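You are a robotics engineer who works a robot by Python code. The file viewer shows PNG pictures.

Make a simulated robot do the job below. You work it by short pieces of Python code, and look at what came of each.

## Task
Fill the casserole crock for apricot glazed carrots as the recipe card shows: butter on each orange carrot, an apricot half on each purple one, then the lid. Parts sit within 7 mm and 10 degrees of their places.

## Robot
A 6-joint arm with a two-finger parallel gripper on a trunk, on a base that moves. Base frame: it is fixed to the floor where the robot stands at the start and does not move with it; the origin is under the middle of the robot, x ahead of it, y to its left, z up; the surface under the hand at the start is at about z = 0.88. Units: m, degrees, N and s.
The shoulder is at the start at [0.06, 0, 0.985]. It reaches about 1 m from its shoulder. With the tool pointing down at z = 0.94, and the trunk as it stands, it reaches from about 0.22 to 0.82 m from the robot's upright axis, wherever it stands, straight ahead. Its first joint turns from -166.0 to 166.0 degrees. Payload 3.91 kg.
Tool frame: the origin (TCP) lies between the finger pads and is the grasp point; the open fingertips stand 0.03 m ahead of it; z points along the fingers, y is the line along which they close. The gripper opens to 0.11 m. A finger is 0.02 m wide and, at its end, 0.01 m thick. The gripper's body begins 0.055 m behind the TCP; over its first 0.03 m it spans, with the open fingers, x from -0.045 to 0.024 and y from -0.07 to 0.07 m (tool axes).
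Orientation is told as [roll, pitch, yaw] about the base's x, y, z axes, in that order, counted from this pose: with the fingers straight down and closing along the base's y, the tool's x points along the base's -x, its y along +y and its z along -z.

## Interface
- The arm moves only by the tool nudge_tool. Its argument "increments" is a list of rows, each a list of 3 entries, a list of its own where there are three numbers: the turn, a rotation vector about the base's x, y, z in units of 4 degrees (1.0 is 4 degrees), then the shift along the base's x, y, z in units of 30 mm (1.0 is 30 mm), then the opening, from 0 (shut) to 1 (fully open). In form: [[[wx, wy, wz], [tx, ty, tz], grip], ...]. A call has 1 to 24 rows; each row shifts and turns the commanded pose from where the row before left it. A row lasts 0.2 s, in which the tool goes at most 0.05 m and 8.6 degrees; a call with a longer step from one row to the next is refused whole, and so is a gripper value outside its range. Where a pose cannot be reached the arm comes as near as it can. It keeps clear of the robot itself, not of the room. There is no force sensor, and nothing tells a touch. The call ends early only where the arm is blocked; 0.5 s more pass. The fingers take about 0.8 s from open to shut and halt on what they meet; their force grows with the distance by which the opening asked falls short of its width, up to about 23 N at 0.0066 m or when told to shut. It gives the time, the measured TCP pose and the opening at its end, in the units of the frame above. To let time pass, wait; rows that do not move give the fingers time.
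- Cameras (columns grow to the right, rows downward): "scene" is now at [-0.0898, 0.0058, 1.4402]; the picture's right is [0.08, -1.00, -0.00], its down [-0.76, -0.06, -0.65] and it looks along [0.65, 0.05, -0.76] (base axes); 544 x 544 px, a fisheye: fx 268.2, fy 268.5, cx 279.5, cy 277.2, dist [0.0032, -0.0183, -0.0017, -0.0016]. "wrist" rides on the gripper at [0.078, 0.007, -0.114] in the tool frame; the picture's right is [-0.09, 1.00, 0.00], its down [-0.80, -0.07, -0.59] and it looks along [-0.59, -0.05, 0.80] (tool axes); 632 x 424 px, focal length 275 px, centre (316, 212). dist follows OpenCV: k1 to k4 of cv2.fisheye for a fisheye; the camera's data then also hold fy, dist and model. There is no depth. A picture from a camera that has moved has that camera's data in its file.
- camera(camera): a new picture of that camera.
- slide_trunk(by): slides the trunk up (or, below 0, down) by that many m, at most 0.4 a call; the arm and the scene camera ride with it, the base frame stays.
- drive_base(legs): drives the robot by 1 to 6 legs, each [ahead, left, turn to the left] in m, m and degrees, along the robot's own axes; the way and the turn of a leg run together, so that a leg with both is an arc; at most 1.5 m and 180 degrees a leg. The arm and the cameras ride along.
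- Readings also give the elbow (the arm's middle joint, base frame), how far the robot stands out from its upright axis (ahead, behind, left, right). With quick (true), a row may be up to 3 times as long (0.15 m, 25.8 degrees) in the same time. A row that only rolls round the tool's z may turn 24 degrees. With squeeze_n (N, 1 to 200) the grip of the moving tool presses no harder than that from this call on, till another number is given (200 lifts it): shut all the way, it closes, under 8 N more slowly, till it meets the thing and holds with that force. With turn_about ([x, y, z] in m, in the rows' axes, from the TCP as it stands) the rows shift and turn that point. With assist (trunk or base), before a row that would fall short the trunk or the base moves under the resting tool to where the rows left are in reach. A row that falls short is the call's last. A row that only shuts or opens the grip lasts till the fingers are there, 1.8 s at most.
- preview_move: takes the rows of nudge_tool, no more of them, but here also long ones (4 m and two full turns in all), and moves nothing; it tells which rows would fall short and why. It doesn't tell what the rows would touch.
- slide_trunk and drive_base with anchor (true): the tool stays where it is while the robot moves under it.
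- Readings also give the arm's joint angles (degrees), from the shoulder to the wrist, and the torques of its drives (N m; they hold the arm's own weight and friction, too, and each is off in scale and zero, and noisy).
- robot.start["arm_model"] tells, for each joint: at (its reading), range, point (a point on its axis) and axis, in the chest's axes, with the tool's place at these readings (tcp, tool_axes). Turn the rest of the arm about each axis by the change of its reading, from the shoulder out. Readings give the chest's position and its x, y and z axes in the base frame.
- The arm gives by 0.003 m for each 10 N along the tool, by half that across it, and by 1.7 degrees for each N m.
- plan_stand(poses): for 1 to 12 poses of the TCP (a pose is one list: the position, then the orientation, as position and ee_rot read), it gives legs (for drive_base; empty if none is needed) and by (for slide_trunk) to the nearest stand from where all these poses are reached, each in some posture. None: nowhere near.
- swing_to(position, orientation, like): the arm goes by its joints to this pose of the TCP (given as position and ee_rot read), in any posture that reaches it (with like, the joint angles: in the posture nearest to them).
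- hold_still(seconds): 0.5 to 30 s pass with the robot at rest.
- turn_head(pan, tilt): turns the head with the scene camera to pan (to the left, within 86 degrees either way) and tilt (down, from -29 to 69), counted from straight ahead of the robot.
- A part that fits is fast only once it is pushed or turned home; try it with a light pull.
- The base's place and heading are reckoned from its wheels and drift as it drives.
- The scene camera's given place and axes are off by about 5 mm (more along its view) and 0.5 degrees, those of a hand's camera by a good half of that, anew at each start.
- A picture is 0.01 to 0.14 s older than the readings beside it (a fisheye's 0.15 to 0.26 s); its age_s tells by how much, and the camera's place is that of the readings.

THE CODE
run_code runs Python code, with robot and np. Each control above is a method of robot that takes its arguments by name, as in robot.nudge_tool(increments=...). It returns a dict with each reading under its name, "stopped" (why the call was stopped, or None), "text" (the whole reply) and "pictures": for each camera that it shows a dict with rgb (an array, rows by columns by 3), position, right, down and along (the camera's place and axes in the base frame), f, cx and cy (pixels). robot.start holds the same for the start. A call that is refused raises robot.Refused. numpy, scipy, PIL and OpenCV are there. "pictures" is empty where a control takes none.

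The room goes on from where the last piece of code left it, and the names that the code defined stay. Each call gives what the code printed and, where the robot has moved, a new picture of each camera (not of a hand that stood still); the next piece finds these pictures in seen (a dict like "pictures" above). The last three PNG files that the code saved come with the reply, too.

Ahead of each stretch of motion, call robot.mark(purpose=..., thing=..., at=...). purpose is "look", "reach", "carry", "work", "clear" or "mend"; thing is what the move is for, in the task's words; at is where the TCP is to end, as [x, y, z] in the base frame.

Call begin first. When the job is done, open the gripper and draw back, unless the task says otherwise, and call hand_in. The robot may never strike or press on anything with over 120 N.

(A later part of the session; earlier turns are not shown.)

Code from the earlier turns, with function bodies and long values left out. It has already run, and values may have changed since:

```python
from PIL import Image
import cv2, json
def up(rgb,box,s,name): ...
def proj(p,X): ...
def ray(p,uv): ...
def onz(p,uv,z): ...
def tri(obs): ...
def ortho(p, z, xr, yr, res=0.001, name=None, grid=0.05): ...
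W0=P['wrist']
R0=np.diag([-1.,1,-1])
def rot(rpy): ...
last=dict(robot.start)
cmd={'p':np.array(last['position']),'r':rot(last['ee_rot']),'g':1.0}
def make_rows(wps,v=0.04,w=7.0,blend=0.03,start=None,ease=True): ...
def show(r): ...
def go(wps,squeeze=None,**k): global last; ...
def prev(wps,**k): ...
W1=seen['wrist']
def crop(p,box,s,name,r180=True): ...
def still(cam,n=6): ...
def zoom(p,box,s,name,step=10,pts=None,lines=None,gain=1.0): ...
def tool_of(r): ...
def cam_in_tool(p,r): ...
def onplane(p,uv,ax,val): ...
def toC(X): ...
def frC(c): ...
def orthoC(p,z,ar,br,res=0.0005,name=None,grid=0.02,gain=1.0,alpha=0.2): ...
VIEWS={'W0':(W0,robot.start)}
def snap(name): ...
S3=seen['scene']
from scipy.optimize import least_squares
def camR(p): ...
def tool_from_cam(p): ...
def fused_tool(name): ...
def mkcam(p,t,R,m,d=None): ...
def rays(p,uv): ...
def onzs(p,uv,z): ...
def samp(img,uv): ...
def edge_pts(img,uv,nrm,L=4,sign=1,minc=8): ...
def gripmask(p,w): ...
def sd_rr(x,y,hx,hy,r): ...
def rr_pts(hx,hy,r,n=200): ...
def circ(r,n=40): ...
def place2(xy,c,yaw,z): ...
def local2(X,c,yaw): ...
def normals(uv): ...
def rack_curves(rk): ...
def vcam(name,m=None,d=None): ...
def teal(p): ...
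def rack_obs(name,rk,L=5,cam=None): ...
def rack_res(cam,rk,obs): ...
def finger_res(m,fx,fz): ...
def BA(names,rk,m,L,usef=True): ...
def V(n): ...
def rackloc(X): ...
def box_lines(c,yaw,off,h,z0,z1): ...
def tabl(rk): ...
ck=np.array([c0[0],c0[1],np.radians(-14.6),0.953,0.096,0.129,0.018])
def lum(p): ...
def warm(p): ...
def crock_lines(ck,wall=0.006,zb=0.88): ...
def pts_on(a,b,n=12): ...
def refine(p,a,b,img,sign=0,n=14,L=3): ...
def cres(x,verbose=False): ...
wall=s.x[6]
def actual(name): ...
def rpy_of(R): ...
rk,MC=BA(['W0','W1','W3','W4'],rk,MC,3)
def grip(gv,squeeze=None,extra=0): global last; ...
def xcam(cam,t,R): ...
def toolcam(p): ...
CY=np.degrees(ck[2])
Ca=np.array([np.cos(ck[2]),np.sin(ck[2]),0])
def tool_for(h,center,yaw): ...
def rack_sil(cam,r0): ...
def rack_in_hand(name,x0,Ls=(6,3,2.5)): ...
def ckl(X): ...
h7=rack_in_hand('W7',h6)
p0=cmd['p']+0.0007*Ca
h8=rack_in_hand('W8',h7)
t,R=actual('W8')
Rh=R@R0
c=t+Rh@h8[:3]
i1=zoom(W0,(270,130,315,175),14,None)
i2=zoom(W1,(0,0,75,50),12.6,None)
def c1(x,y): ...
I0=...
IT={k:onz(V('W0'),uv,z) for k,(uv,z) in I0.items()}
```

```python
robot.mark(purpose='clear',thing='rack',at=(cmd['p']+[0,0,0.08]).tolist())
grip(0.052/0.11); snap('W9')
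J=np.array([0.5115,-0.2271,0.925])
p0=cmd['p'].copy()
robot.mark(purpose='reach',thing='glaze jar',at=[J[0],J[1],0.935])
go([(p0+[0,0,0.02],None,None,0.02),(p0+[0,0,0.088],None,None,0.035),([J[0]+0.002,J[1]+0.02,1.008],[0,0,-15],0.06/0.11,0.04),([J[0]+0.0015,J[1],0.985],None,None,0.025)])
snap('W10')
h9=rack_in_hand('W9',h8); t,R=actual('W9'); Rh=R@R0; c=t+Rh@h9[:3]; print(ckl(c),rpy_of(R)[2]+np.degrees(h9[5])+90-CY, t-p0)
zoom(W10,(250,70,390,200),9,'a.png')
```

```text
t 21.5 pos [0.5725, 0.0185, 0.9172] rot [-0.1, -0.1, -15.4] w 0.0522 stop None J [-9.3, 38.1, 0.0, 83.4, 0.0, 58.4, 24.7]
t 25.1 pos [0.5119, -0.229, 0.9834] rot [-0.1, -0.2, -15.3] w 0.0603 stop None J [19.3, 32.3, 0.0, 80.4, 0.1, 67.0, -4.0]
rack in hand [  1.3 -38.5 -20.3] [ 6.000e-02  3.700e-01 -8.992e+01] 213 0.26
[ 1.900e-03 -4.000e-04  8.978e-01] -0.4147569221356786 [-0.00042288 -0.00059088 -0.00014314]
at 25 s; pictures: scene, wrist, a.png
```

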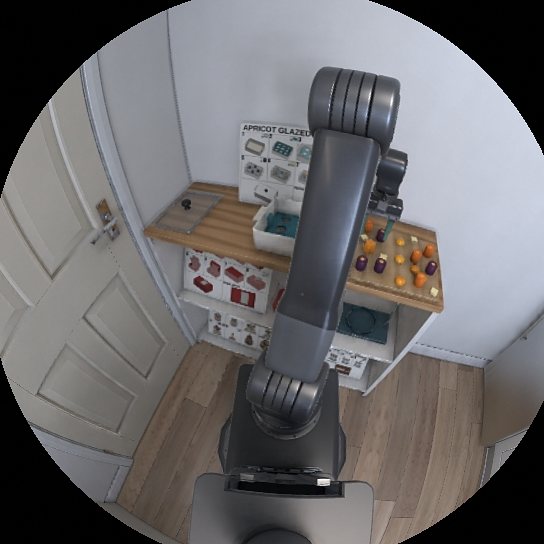

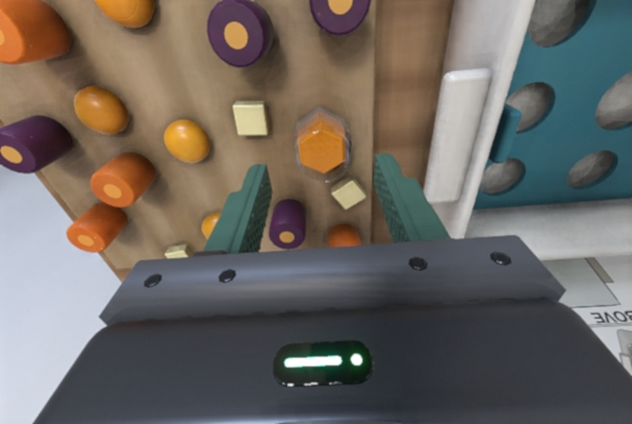

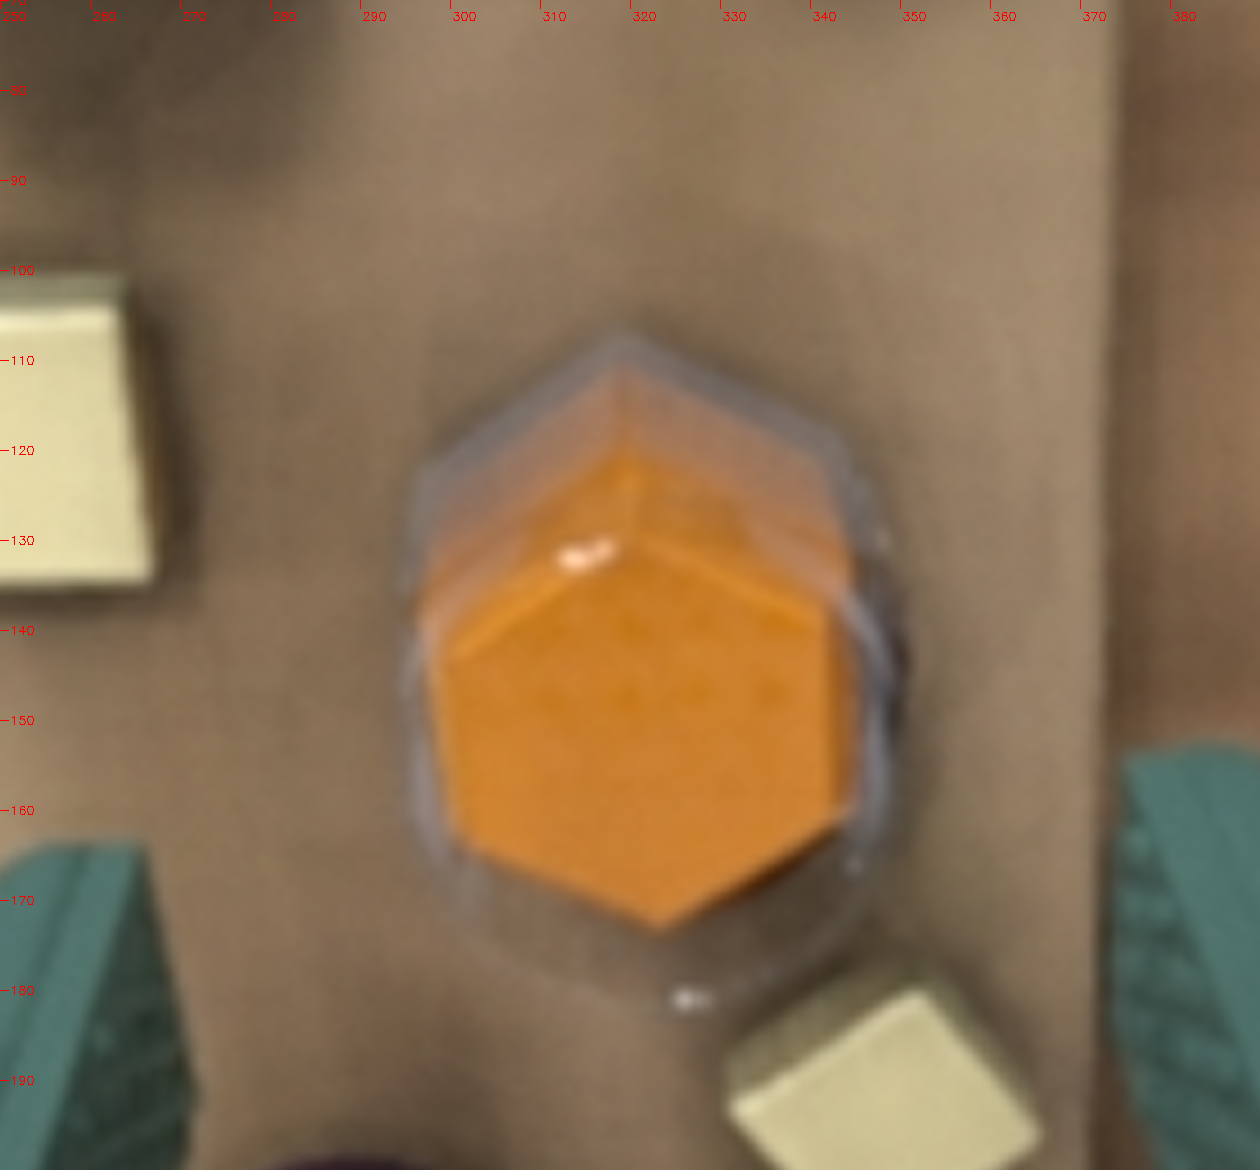

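```python
# card plane from wrist views
pa=tri([(V('W1'),(377.7,234.7)),(V('W1'),(257.5,116.7))]) if False else None
K0=tri([(V('W0'),(378,234.7)),(V('W1'),(257.5,116.7))])[0]
K1=tri([(V('W1'),(338,209.5)),(V('W2'),(328.5,56.5))]); print(K1, toC(K1[0]))
K2=tri([(V('W1'),(258,215)),(V('W2'),(222.5,66.5))]); print(K2, toC(K2[0]))
K3=tri([(V('W1'),(420,204.5)),(V('W2'),(435.5,48))]); print(K3, toC(K3[0]))
ex=K2[0]-K3[0]; ex[2]=0; ex/=np.linalg.norm(ex); ey=K1[0]-K0; ey-=ex*(ey@ex); ey/=np.linalg.norm(ey); print(ex,ey)
def cardview(p,xr,yr,res,name=None,gain=1.0):
    xs=np.arange(xr[0],xr[1],res); ys=np.arange(yr[1],yr[0],-res); X,Y=np.meshgrid(xs,ys)
    uv=proj(p,K1[0]+X[...,None]*ex+Y[...,None]*ey).astype(np.float32)
    im=np.clip(cv2.remap(p['rgb'],uv[...,0],uv[...,1],cv2.INTER_LANCZOS4)*float(gain),0,255).astype(np.uint8)
    if name: Image.fromarray(im).save(name)
    return im
im=cardview(V('W2'),(0,0.2),(0,0.1),0.00014,'a.png',1.2)
def sharp(im,s,k): b=cv2.GaussianBlur(im.astype(np.float32),(0,0),s); return np.clip(im+k*(im-b),0,255).astype(np.uint8)
i1=cardview(V('W2'),(0.075,0.105),(0.075,0.105),0.00005,None,1.5); i2=cardview(V('W2'),(0.035,0.065),(0.035,0.065),0.00005,None,1.5)
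Image.fromarray(np.hstack([sharp(i1,22,1.5),sharp(i2[:i1.shape[0]],22,1.5)])).save('b.png')
cardview(V('W1'),(-0.12,0.12),(-0.10,0.06),0.00017,'c.png',1.3);
```

```text
(array([0.71239961, 0.01760217, 1.07879165]), [array([ 0.3, -0.1]), array([-0.4,  0.1])]) [0.68860681 0.1834222  1.07879165]
(array([ 0.71679626, -0.08445851,  1.06516668]), [array([0.6, 0.4]), array([-0.9, -0.6])]) [0.71670757 0.08520785 1.06516668]
(array([0.74746332, 0.10465244, 1.07452659]), [array([-0.8,  0.7]), array([ 1.3, -1.2])]) [0.70238022 0.27625273 1.07452659]
[-0.16007327 -0.98710514  0.        ] [ 0.03714051 -0.00602287  0.9992919 ]
at 25 s; pictures: a.png, b.png, c.png
```

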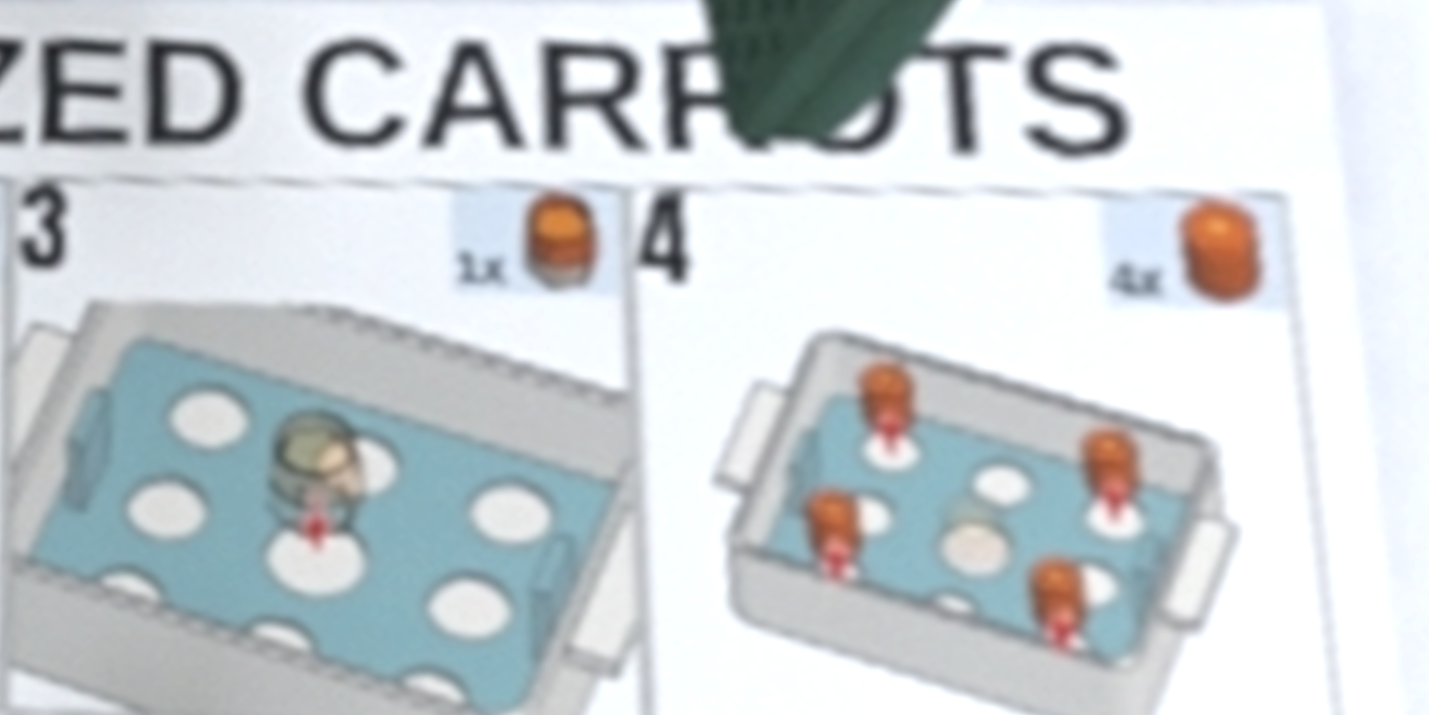

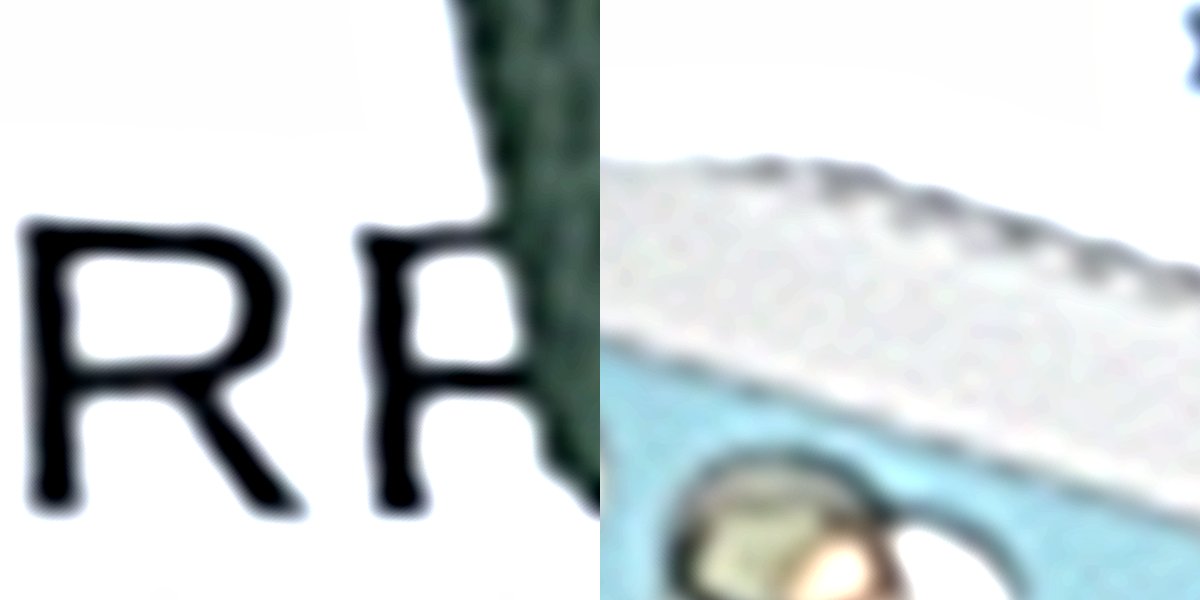

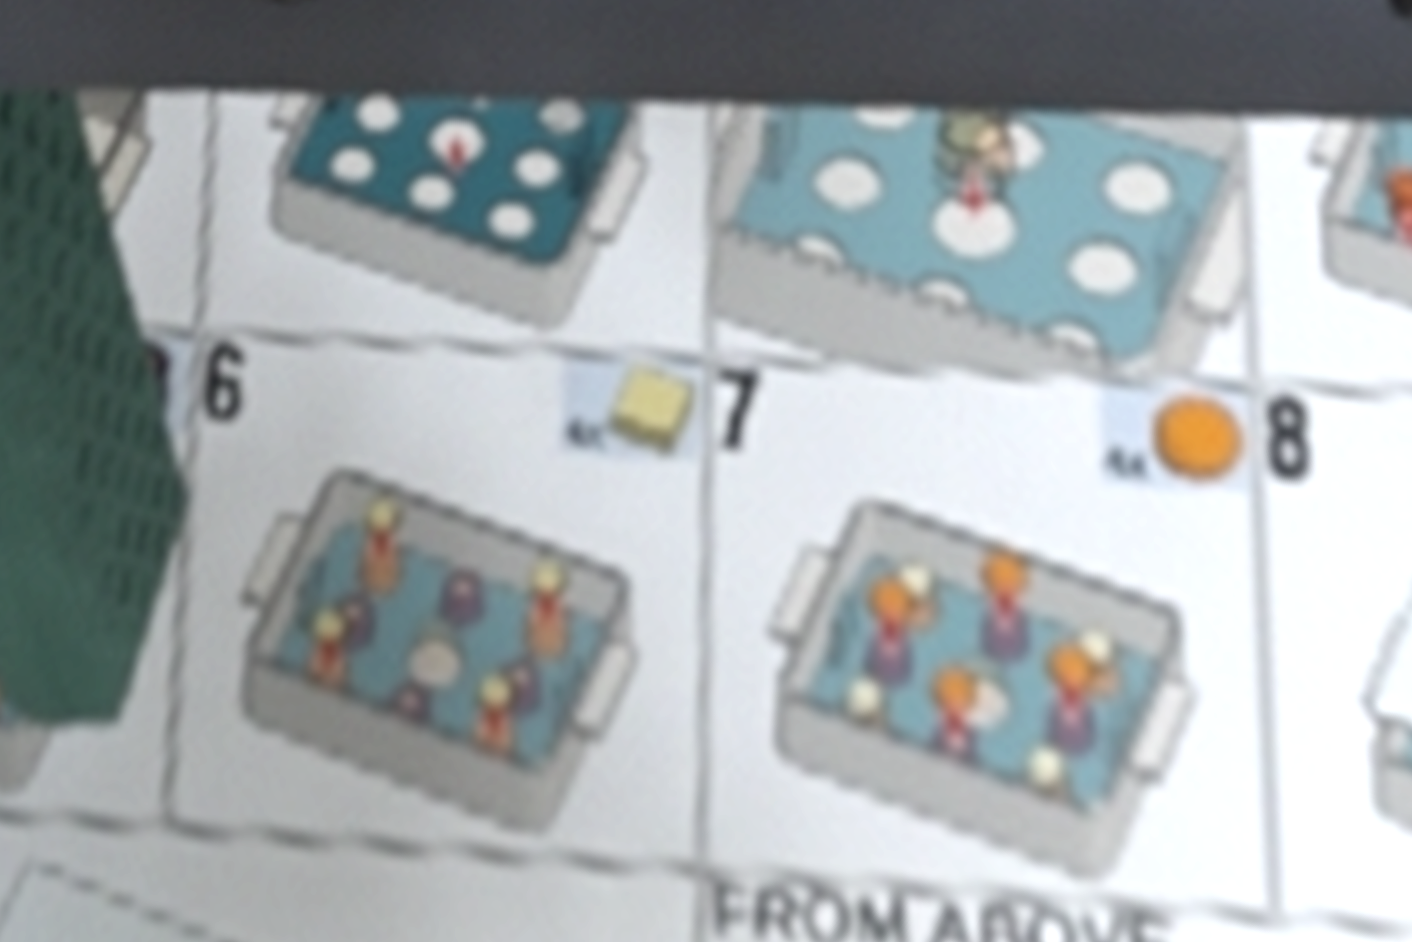

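```python
i1=cardview(V('W2'),(0.068,0.088),(0.056,0.076),0.00003,None,1.15); i2=cardview(V('W2'),(0.034,0.054),(0.023,0.043),0.00003,None,1.15)
i3=cardview(V('W2'),(0.126,0.146),(0.015,0.035),0.00003,None,1.1)
n=min(i1.shape[0],i2.shape[0])
Image.fromarray(np.hstack([sharp(i1[:n],30,1.2),sharp(i2[:n],30,1.2)])).save('a.png')
zoom(W10,(60,0,390,270),4,'b.png',step=20)
```

```text
at 25 s; pictures: a.png, b.png
```

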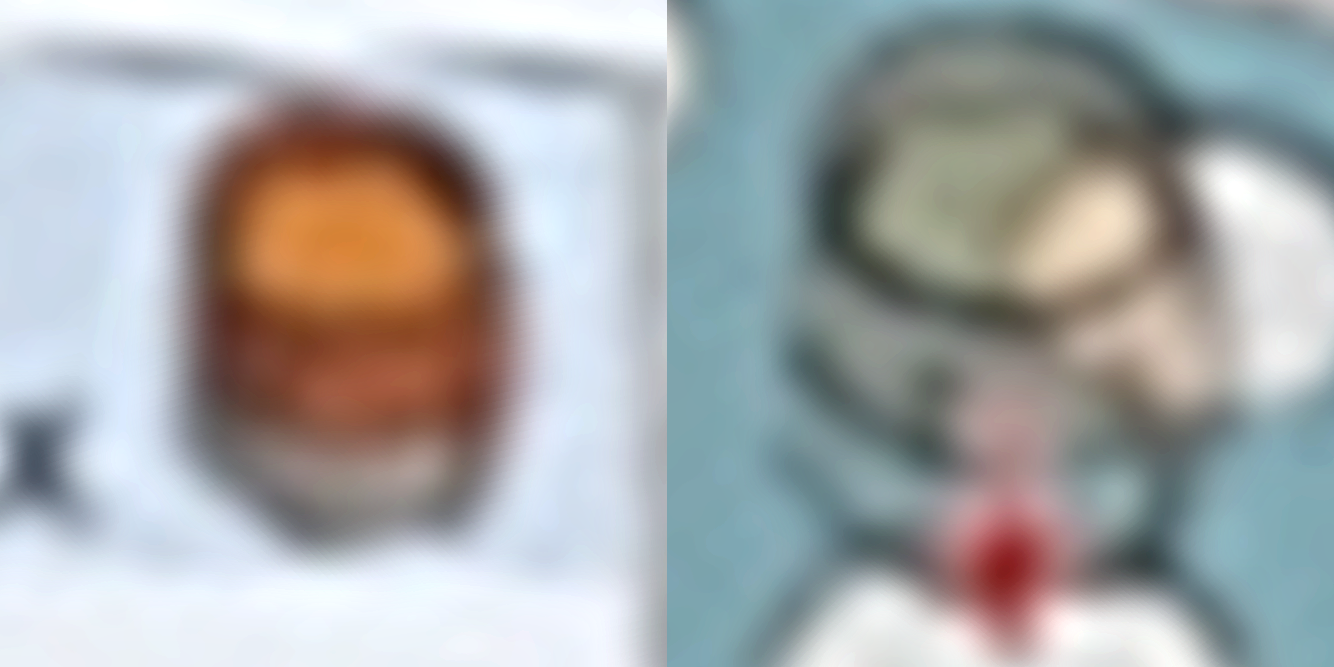

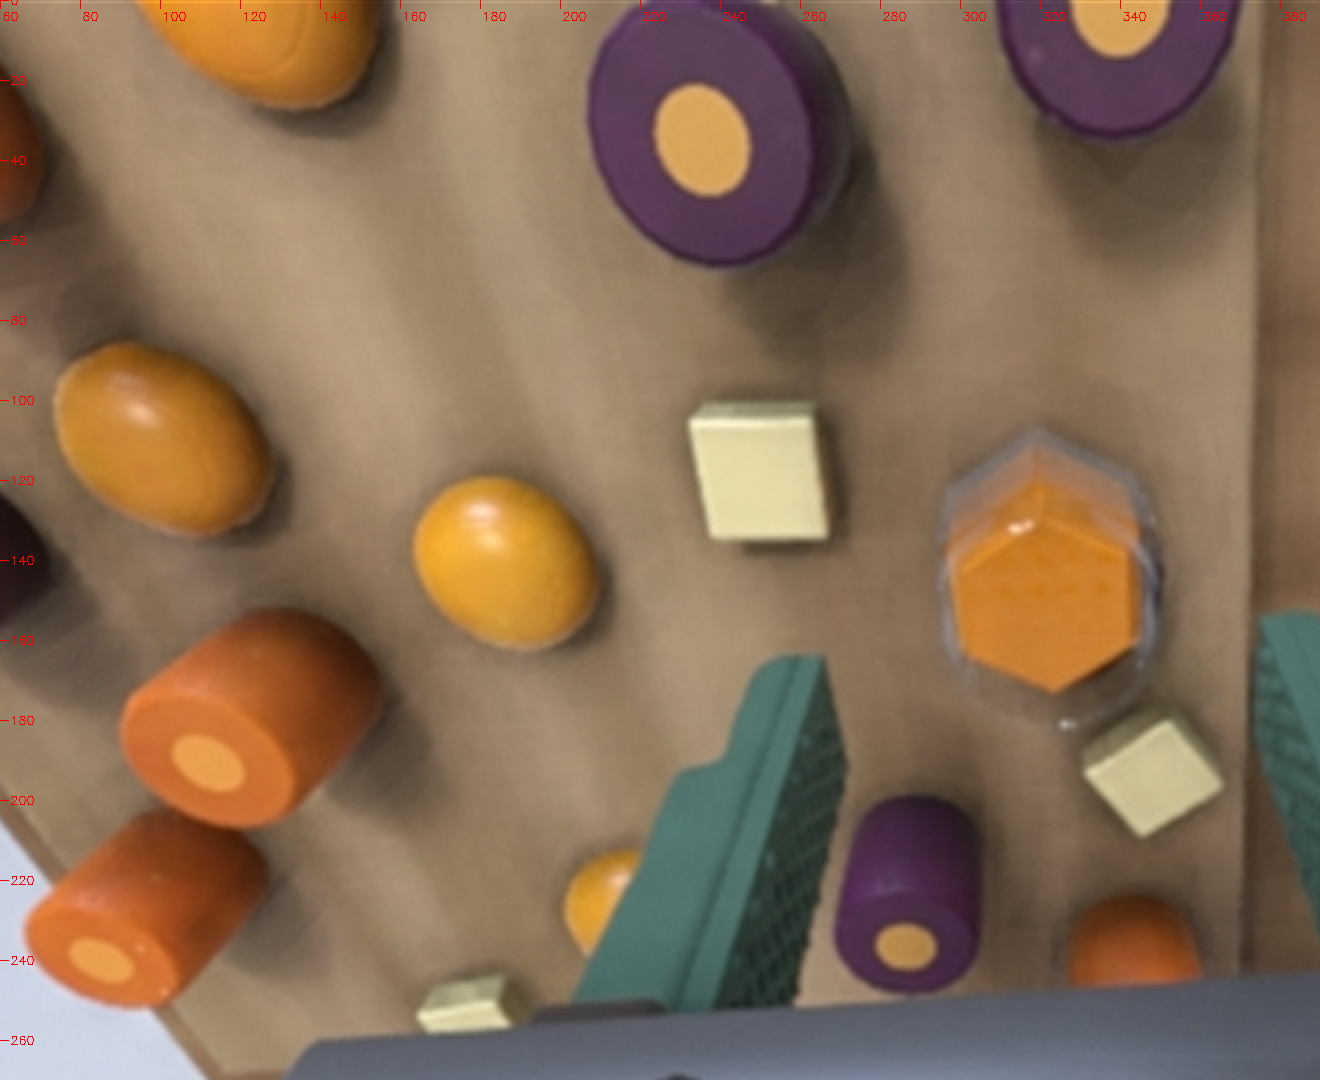

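```python
def core_centroid(p,uv0,rad):
    f=p['rgb'].astype(float); G=f[...,1]
    # radial edge search round the pale core
    c=np.array(uv0,float); a=np.linspace(0,2*np.pi,36,endpoint=False); n=np.stack([np.cos(a),np.sin(a)],1)
    rr=np.full(36,float(rad))
    q,ok=edge_pts(G,c+n*rr[:,None],n,max(2,rad*0.5),-1,3)
    return q[ok]
def core_pts(cam,X,r=0.0064,L=3):
    uv=proj(cam,place2(circ(r,37),X,0,X[2]))[:-1]; n=normals(uv); G=cam['rgb'].astype(float)[...,1]
    sz=np.linalg.norm(uv-uv.mean(0),axis=1).min()
    q,ok=edge_pts(G,uv,n,min(L,max(2,sz*0.7)),-1,3); return q[ok]
def core_uv(cam,X,iters=3):
    X=np.array(X,float); r=0.0064
    for it in range(iters):
        q=core_pts(cam,X,r,6 if it==0 else 3)
        if len(q)<20: return None
        P3=onzs(cam,q,X[2]); s=least_squares(lambda x:(np.hypot(P3[:,0]-x[0],P3[:,1]-x[1])-x[2])*1000,[X[0],X[1],r],loss='soft_l1',f_scale=0.3,x_scale=1e-3); X[:2]=s.x[:2]; r=s.x[2]
    if np.median(np.abs(s.fun))>0.5 or not 0.005<r<0.008: return None
    return proj(cam,X),X,r
def visible(n,X,m=8):
    uv=proj(V(n),X); p,r=VIEWS[n]
    if not(m<uv[0]<632-m and m<uv[1]<424-m): return False
    return not gripmask(p,r.get('gripper_width',0.11))[int(uv[1]),int(uv[0])]
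for k in ['O1','O2','O3','O4','P1','P2','P3','P4']:
    X=IT[k].copy(); X[2]=0.9253; obs=[]
    for n in ['W0','W1','W10']:
        if visible(n,X):
            c=core_uv(V(n),X)
            if c: obs.append((V(n),c[0])); print(k,n,c[1].round(4),round(c[2],4))
    if len(obs)>1: print('   tri',tri(obs))
for a,b in [((323.3,173.5),(44,42)),((320,129.3),None),((299,143),None),((342.3,138.3),(34,15)),((342.5,161.5),(48.5,33)),((300.7,163),(22,35))]:
    print(toC(onz(V('W10'),a,0.9252)).round(4), None if b is None else toC(tri([(V('W10'),a),(V('W1'),b)])[0]).round(4))
print('outer base',[toC(onz(V('W10'),a,0.887)).round(4) for a in [(319,106.5),(296,122),(343.5,118)]])
for z in (0.93,0.935,0.94): print('rim',z,[toC(onz(V('W10'),a,z)).round(4) for a in [(324,183),(295.5,155),(349,153),(314,131)]])
```

```text
O1 W0 [ 0.3882 -0.3652  0.9253] 0.006
O2 W0 [ 0.4867 -0.3807  0.9253] 0.0059
O2 W10 [ 0.4869 -0.3804  0.9253] 0.006
   tri (array([ 0.48709659, -0.38113616,  0.92449476]), [array([-0. ,  0.1]), array([-0. , -0.1])])
O3 W0 [ 0.5168 -0.4388  0.9253] 0.006
O3 W10 [ 0.5169 -0.4383  0.9253] 0.006
   tri (array([ 0.51725882, -0.43942895,  0.92441649]), [array([0. , 0.1]), array([-0. , -0.1])])
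O4 W0 [ 0.618  -0.2422  0.9253] 0.006
O4 W1 [ 0.6184 -0.2423  0.9253] 0.0059
   tri (array([ 0.61815829, -0.2422015 ,  0.92531686]), [array([-0. ,  0.1]), array([-0.1, -0.1])])
P1 W0 [ 0.4404 -0.4219  0.9253] 0.0065
P1 W10 [ 0.4408 -0.4214  0.9253] 0.0063
   tri (array([ 0.44071755, -0.42248534,  0.92442504]), [array([-0. ,  0.1]), array([-0. , -0.1])])
P2 W0 [ 0.4343 -0.2467  0.9253] 0.0065
P2 W10 [ 0.4349 -0.2473  0.9253] 0.0061
   tri (array([ 0.4347742 , -0.24733326,  0.92373168]), [array([-0.2,  0.1]), array([ 0.5, -0.4])])
P3 W0 [ 0.4389 -0.1909  0.9253] 0.0064
P4 W0 [ 0.5726 -0.2796  0.9253] 0.0065
P4 W1 [ 0.573  -0.2799  0.9253] 0.0064
P4 W10 [ 0.5723 -0.2799  0.9253] 0.0062
   tri (array([ 0.57277311, -0.27987031,  0.92512469]), [array([-0.1,  0. ]), array([-0.1, -0.3]), array([0.3, 0.2])])
[ 0.567  -0.1021  0.9252] [ 0.568  -0.1022  0.9238]
[ 0.5355 -0.1009  0.9252] None
[ 0.5428 -0.1154  0.9252] None
[ 0.5431 -0.0873  0.9252] [ 0.5439 -0.0873  0.9239]
[ 0.5595 -0.0883  0.9252] [ 0.5596 -0.0883  0.9253]
[ 0.5571 -0.1165  0.9252] [ 0.559  -0.1168  0.9231]
outer base [array([ 0.5323, -0.1007,  0.887 ]), array([ 0.5415, -0.1193,  0.887 ]), array([ 0.5429, -0.0834,  0.887 ])]
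rim 0.93 [array([ 0.5719, -0.1023,  0.93  ]), array([ 0.5487, -0.1184,  0.93  ]), array([ 0.5516, -0.0839,  0.93  ]), array([ 0.5344, -0.1045,  0.93  ])]
rim 0.935 [array([ 0.5689, -0.1021,  0.935 ]), array([ 0.5464, -0.1178,  0.935 ]), array([ 0.5492, -0.0843,  0.935 ]), array([ 0.5325, -0.1043,  0.935 ])]
rim 0.94 [array([ 0.5659, -0.1019,  0.94  ]), array([ 0.5442, -0.1171,  0.94  ]), array([ 0.5469, -0.0847,  0.94  ]), array([ 0.5307, -0.1041,  0.94  ])]
at 25 s; pictures: none, as the robot has not moved
```

```python
t,R=actual('W10'); print(t-cmd['p'],rpy_of(R))
OFF=np.array([-0.001,-0.0006,-0.0005])
J=frC([0.5513,-0.1018,0.9365])
robot.mark(purpose='reach',thing='glaze jar',at=J.tolist())
go([(J-OFF+[0,0,0.015],[0,0,-15.3],0.052/0.11,0.02),(J-OFF,None,None,0.012)])
snap('W11'); grip(0.0,12); snap('W12')
i1=zoom(W11,(230,100,410,270),4,None); i2=zoom(W12,(230,100,410,270),4,None); Image.fromarray(np.hstack([i1,i2])).save('a.png')
print(actual('W11')[0]-cmd['p'],actual('W12')[0]-cmd['p'])
```

```text
[-0.0008167  -0.00117372 -0.00103236] [ 1.20996288e-02 -1.54401623e-01 -1.52794840e+01]
t 26.1 pos [0.5121, -0.2281, 0.9364] rot [0.0, 0.0, -15.3] w 0.0524 stop None J [19.3, 35.9, 0.0, 83.4, 0.1, 60.6, -4.0]
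t 27.4 pos [0.5127, -0.2283, 0.938] rot [0.2, 0.1, -15.2] w 0.0379 stop None J [19.3, 36.0, 0.0, 83.2, 0.2, 60.9, -4.1]
[-5.68233255e-04  9.09215182e-05 -8.54199245e-04] [-0.00057214 -0.00055654  0.00030911]
at 27 s; pictures: scene, wrist, a.png
```

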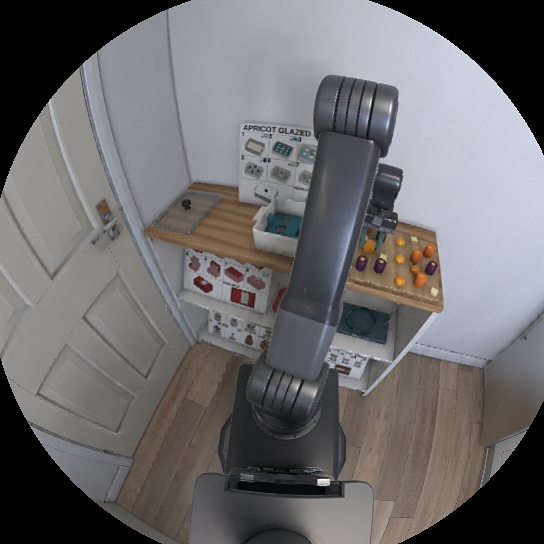

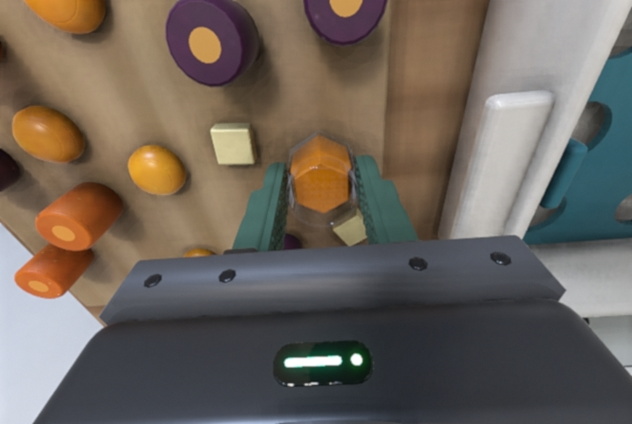

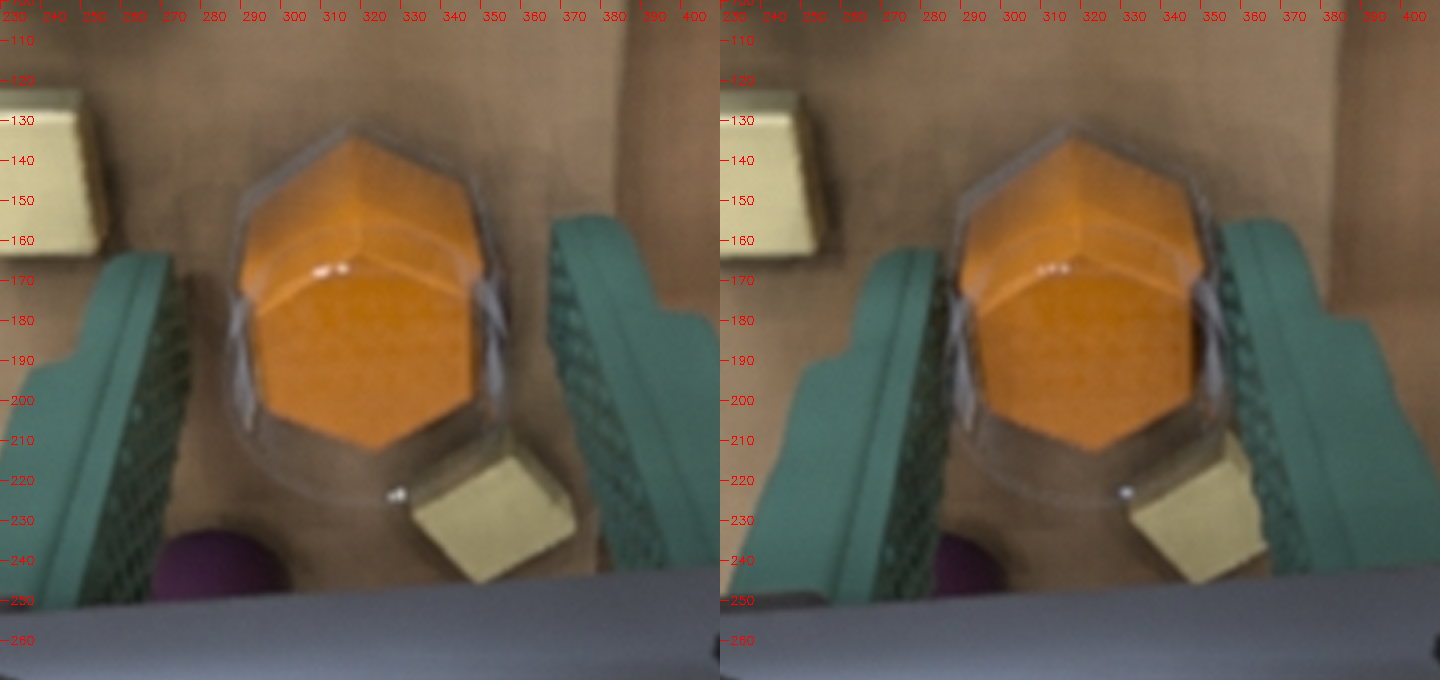

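```python
tc=toolcam(W12)
hx=np.array([onz(tc,uv,-0.012) for uv in [(322.7,213),(296,204),(293.5,178.5),(319.7,163.5),(347.5,175),(347.5,199.5)]]); hJ=hx.mean(0); print(hx.round(4),hJ)
print('vertex dir',np.degrees(np.arctan2(*(hx[0]-hx[3])[[1,0]])))
t,R=actual('W9'); c=t+R@R0@h9[:3]
RK=rk.copy(); RK[:2]=(c[:2]+ck[:2]+0.001*Ca[:2])/2; RK[2]=np.radians(CY-90-0.3); RK[3]=0.898
def hole(ia,ib,z=0.898,rk_=None):
    r_=RK if rk_ is None else rk_
    return place2(np.array([[-ib*r_[5],ia*r_[6]]]),r_[:2],r_[2],z)[0]
print(ckl(hole(1,1)),ckl(hole(0,0)))
yJ=CY+120+0.5
tg=hole(0,0,0.9555)-rot([0,0,yJ]).apply([hJ[0],hJ[1],0])
p0=cmd['p'].copy()
robot.mark(purpose='carry',thing='glaze jar',at=[float(tg[0]),float(tg[1]),0.935])
wp=[(p0+[0,0,0.02],None,None,0.02),(p0+[0,0,0.083],[0,0,0],None,0.03),([tg[0],tg[1]-0.01,1.02],[0,0,yJ-12],None,0.03),(tg-OFF+[0,0,0.02],[0,0,yJ],None,0.025),(tg-OFF,None,None,0.015)]
prev(wp,w=8)
go(wp,w=8); snap('W13')
```

```text
[[ 0.0148 -0.0007 -0.012 ]
 [ 0.0074 -0.0147 -0.012 ]
 [-0.0085 -0.0139 -0.012 ]
 [-0.0157  0.0002 -0.012 ]
 [-0.008   0.0137 -0.012 ]
 [ 0.007   0.0133 -0.012 ]] [-0.00052105 -0.0003484  -0.012     ]
vertex dir -1.5556033415545965
[0.057  0.0697 0.898 ] [ 1.50e-03 -2.00e-04  8.98e-01]
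19
every row is in reach
t 31.6 pos [0.5624, -0.017, 0.9558] rot [0.0, -0.1, 105.3] w 0.0381 stop None J [-5.4, 33.9, 0.0, 82.9, 0.1, 63.1, -100.0]
at 32 s; pictures: scene, wrist
```

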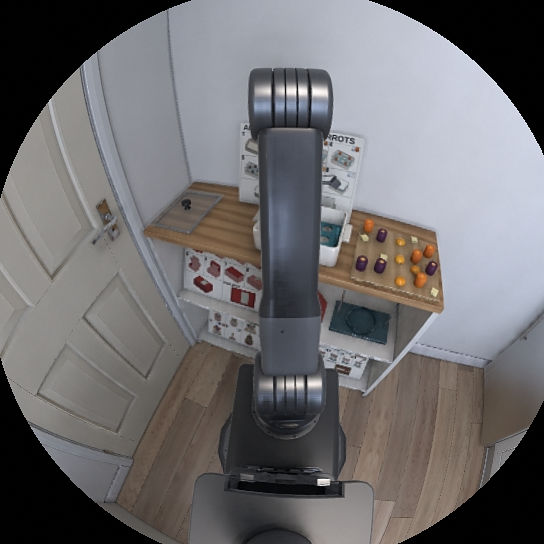

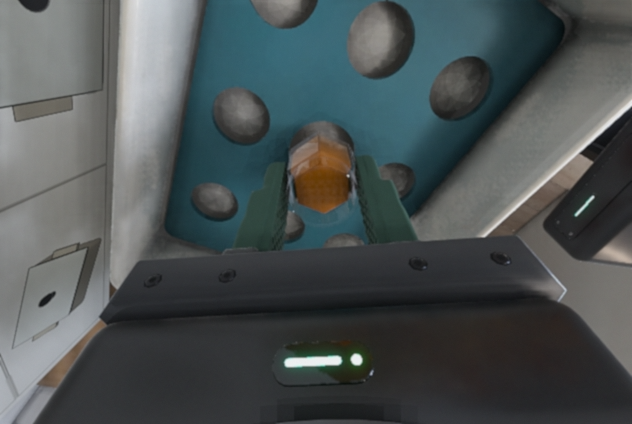

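```python
def fit_rack(name,skip=(),fitz=True,save=None,Ls=(5,2.5,2.5)):
    p,r=VIEWS[name]; cam=V(name); T=teal(p); gm=gripmask(p,r['gripper_width']); x=RK.copy()
    f=p['rgb'].astype(float)
    for L in Ls:
        obs=[]
        for key,uv,n,c in rack_sil(cam,x):
            if key is None or (key[1],-key[0]) in skip: continue
            q,ok=edge_pts(T,uv,n,L,1,2.5)
            ii=np.clip(np.round(q).astype(int),0,[631,423]); ok&=~gm[ii[:,1],ii[:,0]]
            ti=samp(T,q-3*n); ok&=(ti<8)&(ti>-14)&(samp(T,q+3*n)>10)
            obs.append((key,q[ok]))
        def mk(y): z=x.copy(); z[:4]=y; return z
        s=least_squares(lambda y:np.r_[rack_res(cam,mk(y),obs),(y[3]-RK[3])/(0.002 if fitz else 0.0001),(y[2]-RK[2])/0.005],x[:4],loss='soft_l1',f_scale=0.4,x_scale=1e-3); x=mk(s.x)
    print(name,'rack',ckl(np.r_[x[:2],x[3]]),(np.degrees(x[2])+90-CY).round(2),[len(o[1]) for o in obs],np.median(np.abs(s.fun)).round(2))
    if save: zoom(p,(100,0,560,280),3,save,step=20,gain=1.4,lines=[proj(cam,c) for k,c in rack_curves(x)[:9]],pts=np.vstack([o[1] for o in obs]))
    return x
x13=fit_rack('W13',save='a.png')
t,R=actual('W13'); tc=toolcam(W13)
i1=zoom(W12,(260,110,390,250),5,None); i2=zoom(W13,(260,110,390,250),5,None,gain=1.4); Image.fromarray(np.hstack([i1,i2])).save('b.png')
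err=hole(0,0,0,x13)-(t+R@R0@np.array([hJ[0],hJ[1],0])); print(err[:2]*1000,t-cmd['p'])
```

```text
W13 rack [-0.0012  0.0016  0.8972] -0.49 [9, 11, 32, 13, 20, 40, 40, 37, 18] 0.4
[-1.20452868  0.87848598] [-1.94134094e-03  9.08482723e-04  1.42747972e-05]
at 32 s; pictures: a.png, b.png
```

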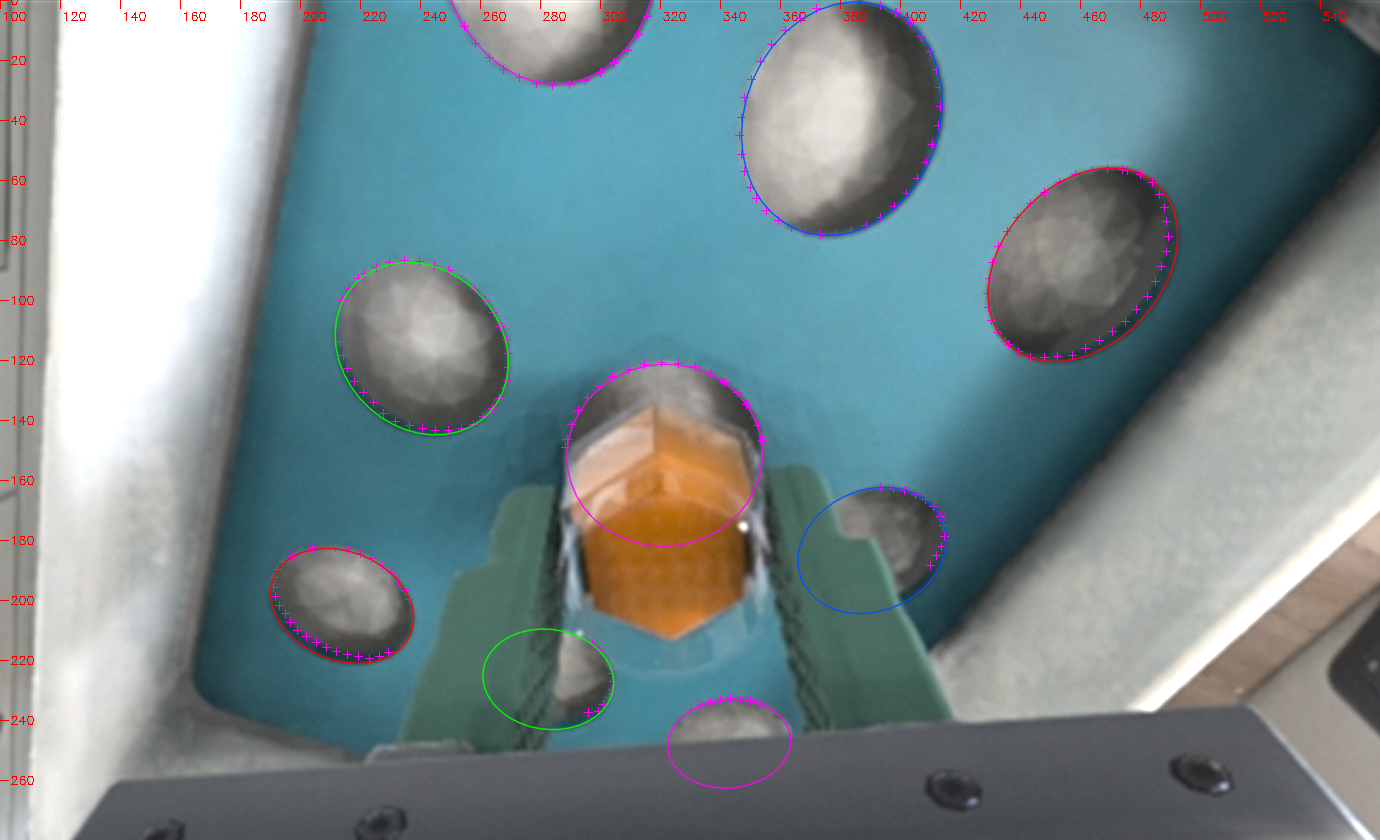

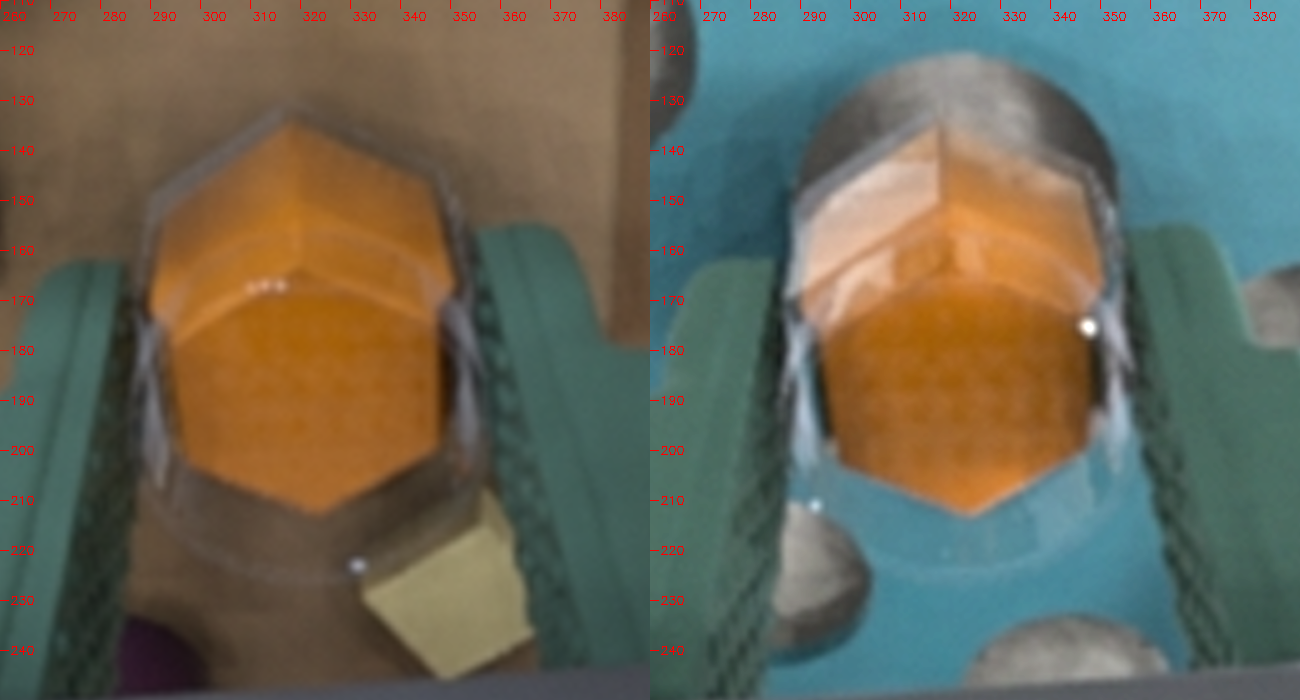

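```python
def hull_pts(cam,P3,n=80):
    uv=proj(cam,P3); from scipy.spatial import ConvexHull
    h=uv[ConvexHull(uv).vertices]; h=np.vstack([h,h[:1]]); s=np.r_[0,np.cumsum(np.linalg.norm(np.diff(h,axis=0),axis=1))]; t=np.linspace(0,s[-1],n)
    return np.stack([np.interp(t,s,h[:,0]),np.interp(t,s,h[:,1])],1)
def hull_dist(cam,P3,q):
    from scipy.spatial import ConvexHull
    E_=ConvexHull(proj(cam,P3)).equations; return (q@E_[:,:2].T+E_[:,2]).max(1)
def cyl3(x,y,z0,z1,r,b=0.001): return np.vstack([place2(circ(rr,60),[x,y],0,z) for rr,z in ((r-b,z0),(r,z0+b),(r,z1-b),(r-b,z1))])
def chroma(p,kind):
    f=p['rgb'].astype(float)+6; s=f.sum(2)
    if kind=='P': return 300*((f[...,0]+f[...,2])/2-f[...,1])/s
    if kind=='O': return 200*(f[...,0]-f[...,1])/s
    if kind=='A': return 200*(f[...,0]-f[...,2])/s
    if kind=='B': return f[...,1]
def sil_obs(n,P3,kind,L,cam=None):
    p,r=VIEWS[n]; cam=cam or V(n); uv=hull_pts(cam,P3)[:-1]; nr=normals(uv); q,ok=edge_pts(chroma(p,kind),uv,nr,L,-1,2.5)
    ii=np.clip(np.round(q).astype(int),0,[631,423]); ok&=~gripmask(p,r.get('gripper_width',0.11))[ii[:,1],ii[:,0]]; return q[ok]
def fit_obj(model,x0,views,kind,Ls=(4,2.5),prior=None):
    x=np.array(x0,float); cams={n:V(n) for n in views}
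    for L in Ls:
        ob={n:sil_obs(n,model(x),kind,L) for n in views}
        s=least_squares(lambda x:np.concatenate([hull_dist(cams[n],model(x),ob[n]) for n in views if len(ob[n])]+([prior(x)] if prior else [])),x,loss='soft_l1',f_scale=0.4,x_scale=1e-3); x=s.x
    return x,np.median(np.abs(s.fun)),ob
for k,vs in [('O2',['W0','W10','W11']),('O3',['W0','W10','W11']),('P4',['W0','W1','W10']),('P2',['W0','W10','W11']),('P1',['W0','W10']),('O4',['W0','W1'])]:
    x,e,ob=fit_obj(lambda x:cyl3(*x),[IT[k][0],IT[k][1],0.887,0.9245,0.015],vs,k[0]); print(k,x.round(4),round(e,2))
```

```text
O2 [ 0.4879 -0.3842  0.8859  0.9203  0.0158] 0.46
O3 [ 0.5181 -0.4414  0.8884  0.9212  0.0154] 0.26
P4 [ 0.5724 -0.2797  0.891   0.925   0.0145] 0.21
P2 [ 0.4346 -0.2478  0.8935  0.9206  0.0153] 0.56
P1 [ 0.4407 -0.423   0.8892  0.9228  0.015 ] 0.4
O4 [ 0.618  -0.242   0.8913  0.9258  0.0154] 0.18
at 32 s; pictures: none, as the robot has not moved
```

```python
def gr(p): f=p['rgb'].astype(float)+5; return 400*f[...,1]/f.sum(2)+0.3*f[...,1]
e0=refine(W0,(149,140),(158,188),gr(W0),L=2.5); e1=refine(W10,(95,252),(112,268),gr(W10),L=2.5); e2=refine(W10,(44,187),(66,211),gr(W10),L=2.5)
for z in (0.884,0.888,0.892): print(z,toC(onzs(V('W0'),e0,z))[[0,len(e0)//2,-1],:2].round(4).tolist(),toC(onzs(V('W10'),e1,z))[[0,-1],:2].round(4).tolist(),toC(onzs(V('W10'),e2,z))[[0,-1],:2].round(4).tolist())
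i1=zoom(W10,(20,160,130,280),6,None,pts=np.vstack([e1,e2])); i2=zoom(W0,(120,90,230,210),6,None,pts=e0); Image.fromarray(np.hstack([i1,i2])).save('a.png')
i1=zoom(W10,(220,90,280,150),10,None); i2=zoom(W11,(200,110,260,170),10,None); i3=zoom(W10,(320,165,380,225),10,None); i4=zoom(W1,(70,30,130,90),10,None)
Image.fromarray(np.vstack([np.hstack([i1,i2]),np.hstack([i3,i4])])).save('b.png')
i1=zoom(W11,(0,90,200,210),7,'c.png')
```

```text
0.884 [[0.5748, -0.3425], [0.617, -0.3448], [0.6715, -0.3457]] [[0.6543, -0.3569], [0.6817, -0.355]] [[0.572, -0.3523], [0.6003, -0.3527]]
0.888 [[0.5728, -0.3402], [0.6147, -0.3426], [0.6687, -0.3434]] [[0.6509, -0.352], [0.6777, -0.35]] [[0.5701, -0.3474], [0.5979, -0.3478]]
0.892 [[0.5709, -0.338], [0.6124, -0.3403], [0.6659, -0.3411]] [[0.6475, -0.347], [0.6738, -0.3451]] [[0.5683, -0.3425], [0.5955, -0.3429]]
at 32 s; pictures: a.png, b.png, c.png
```

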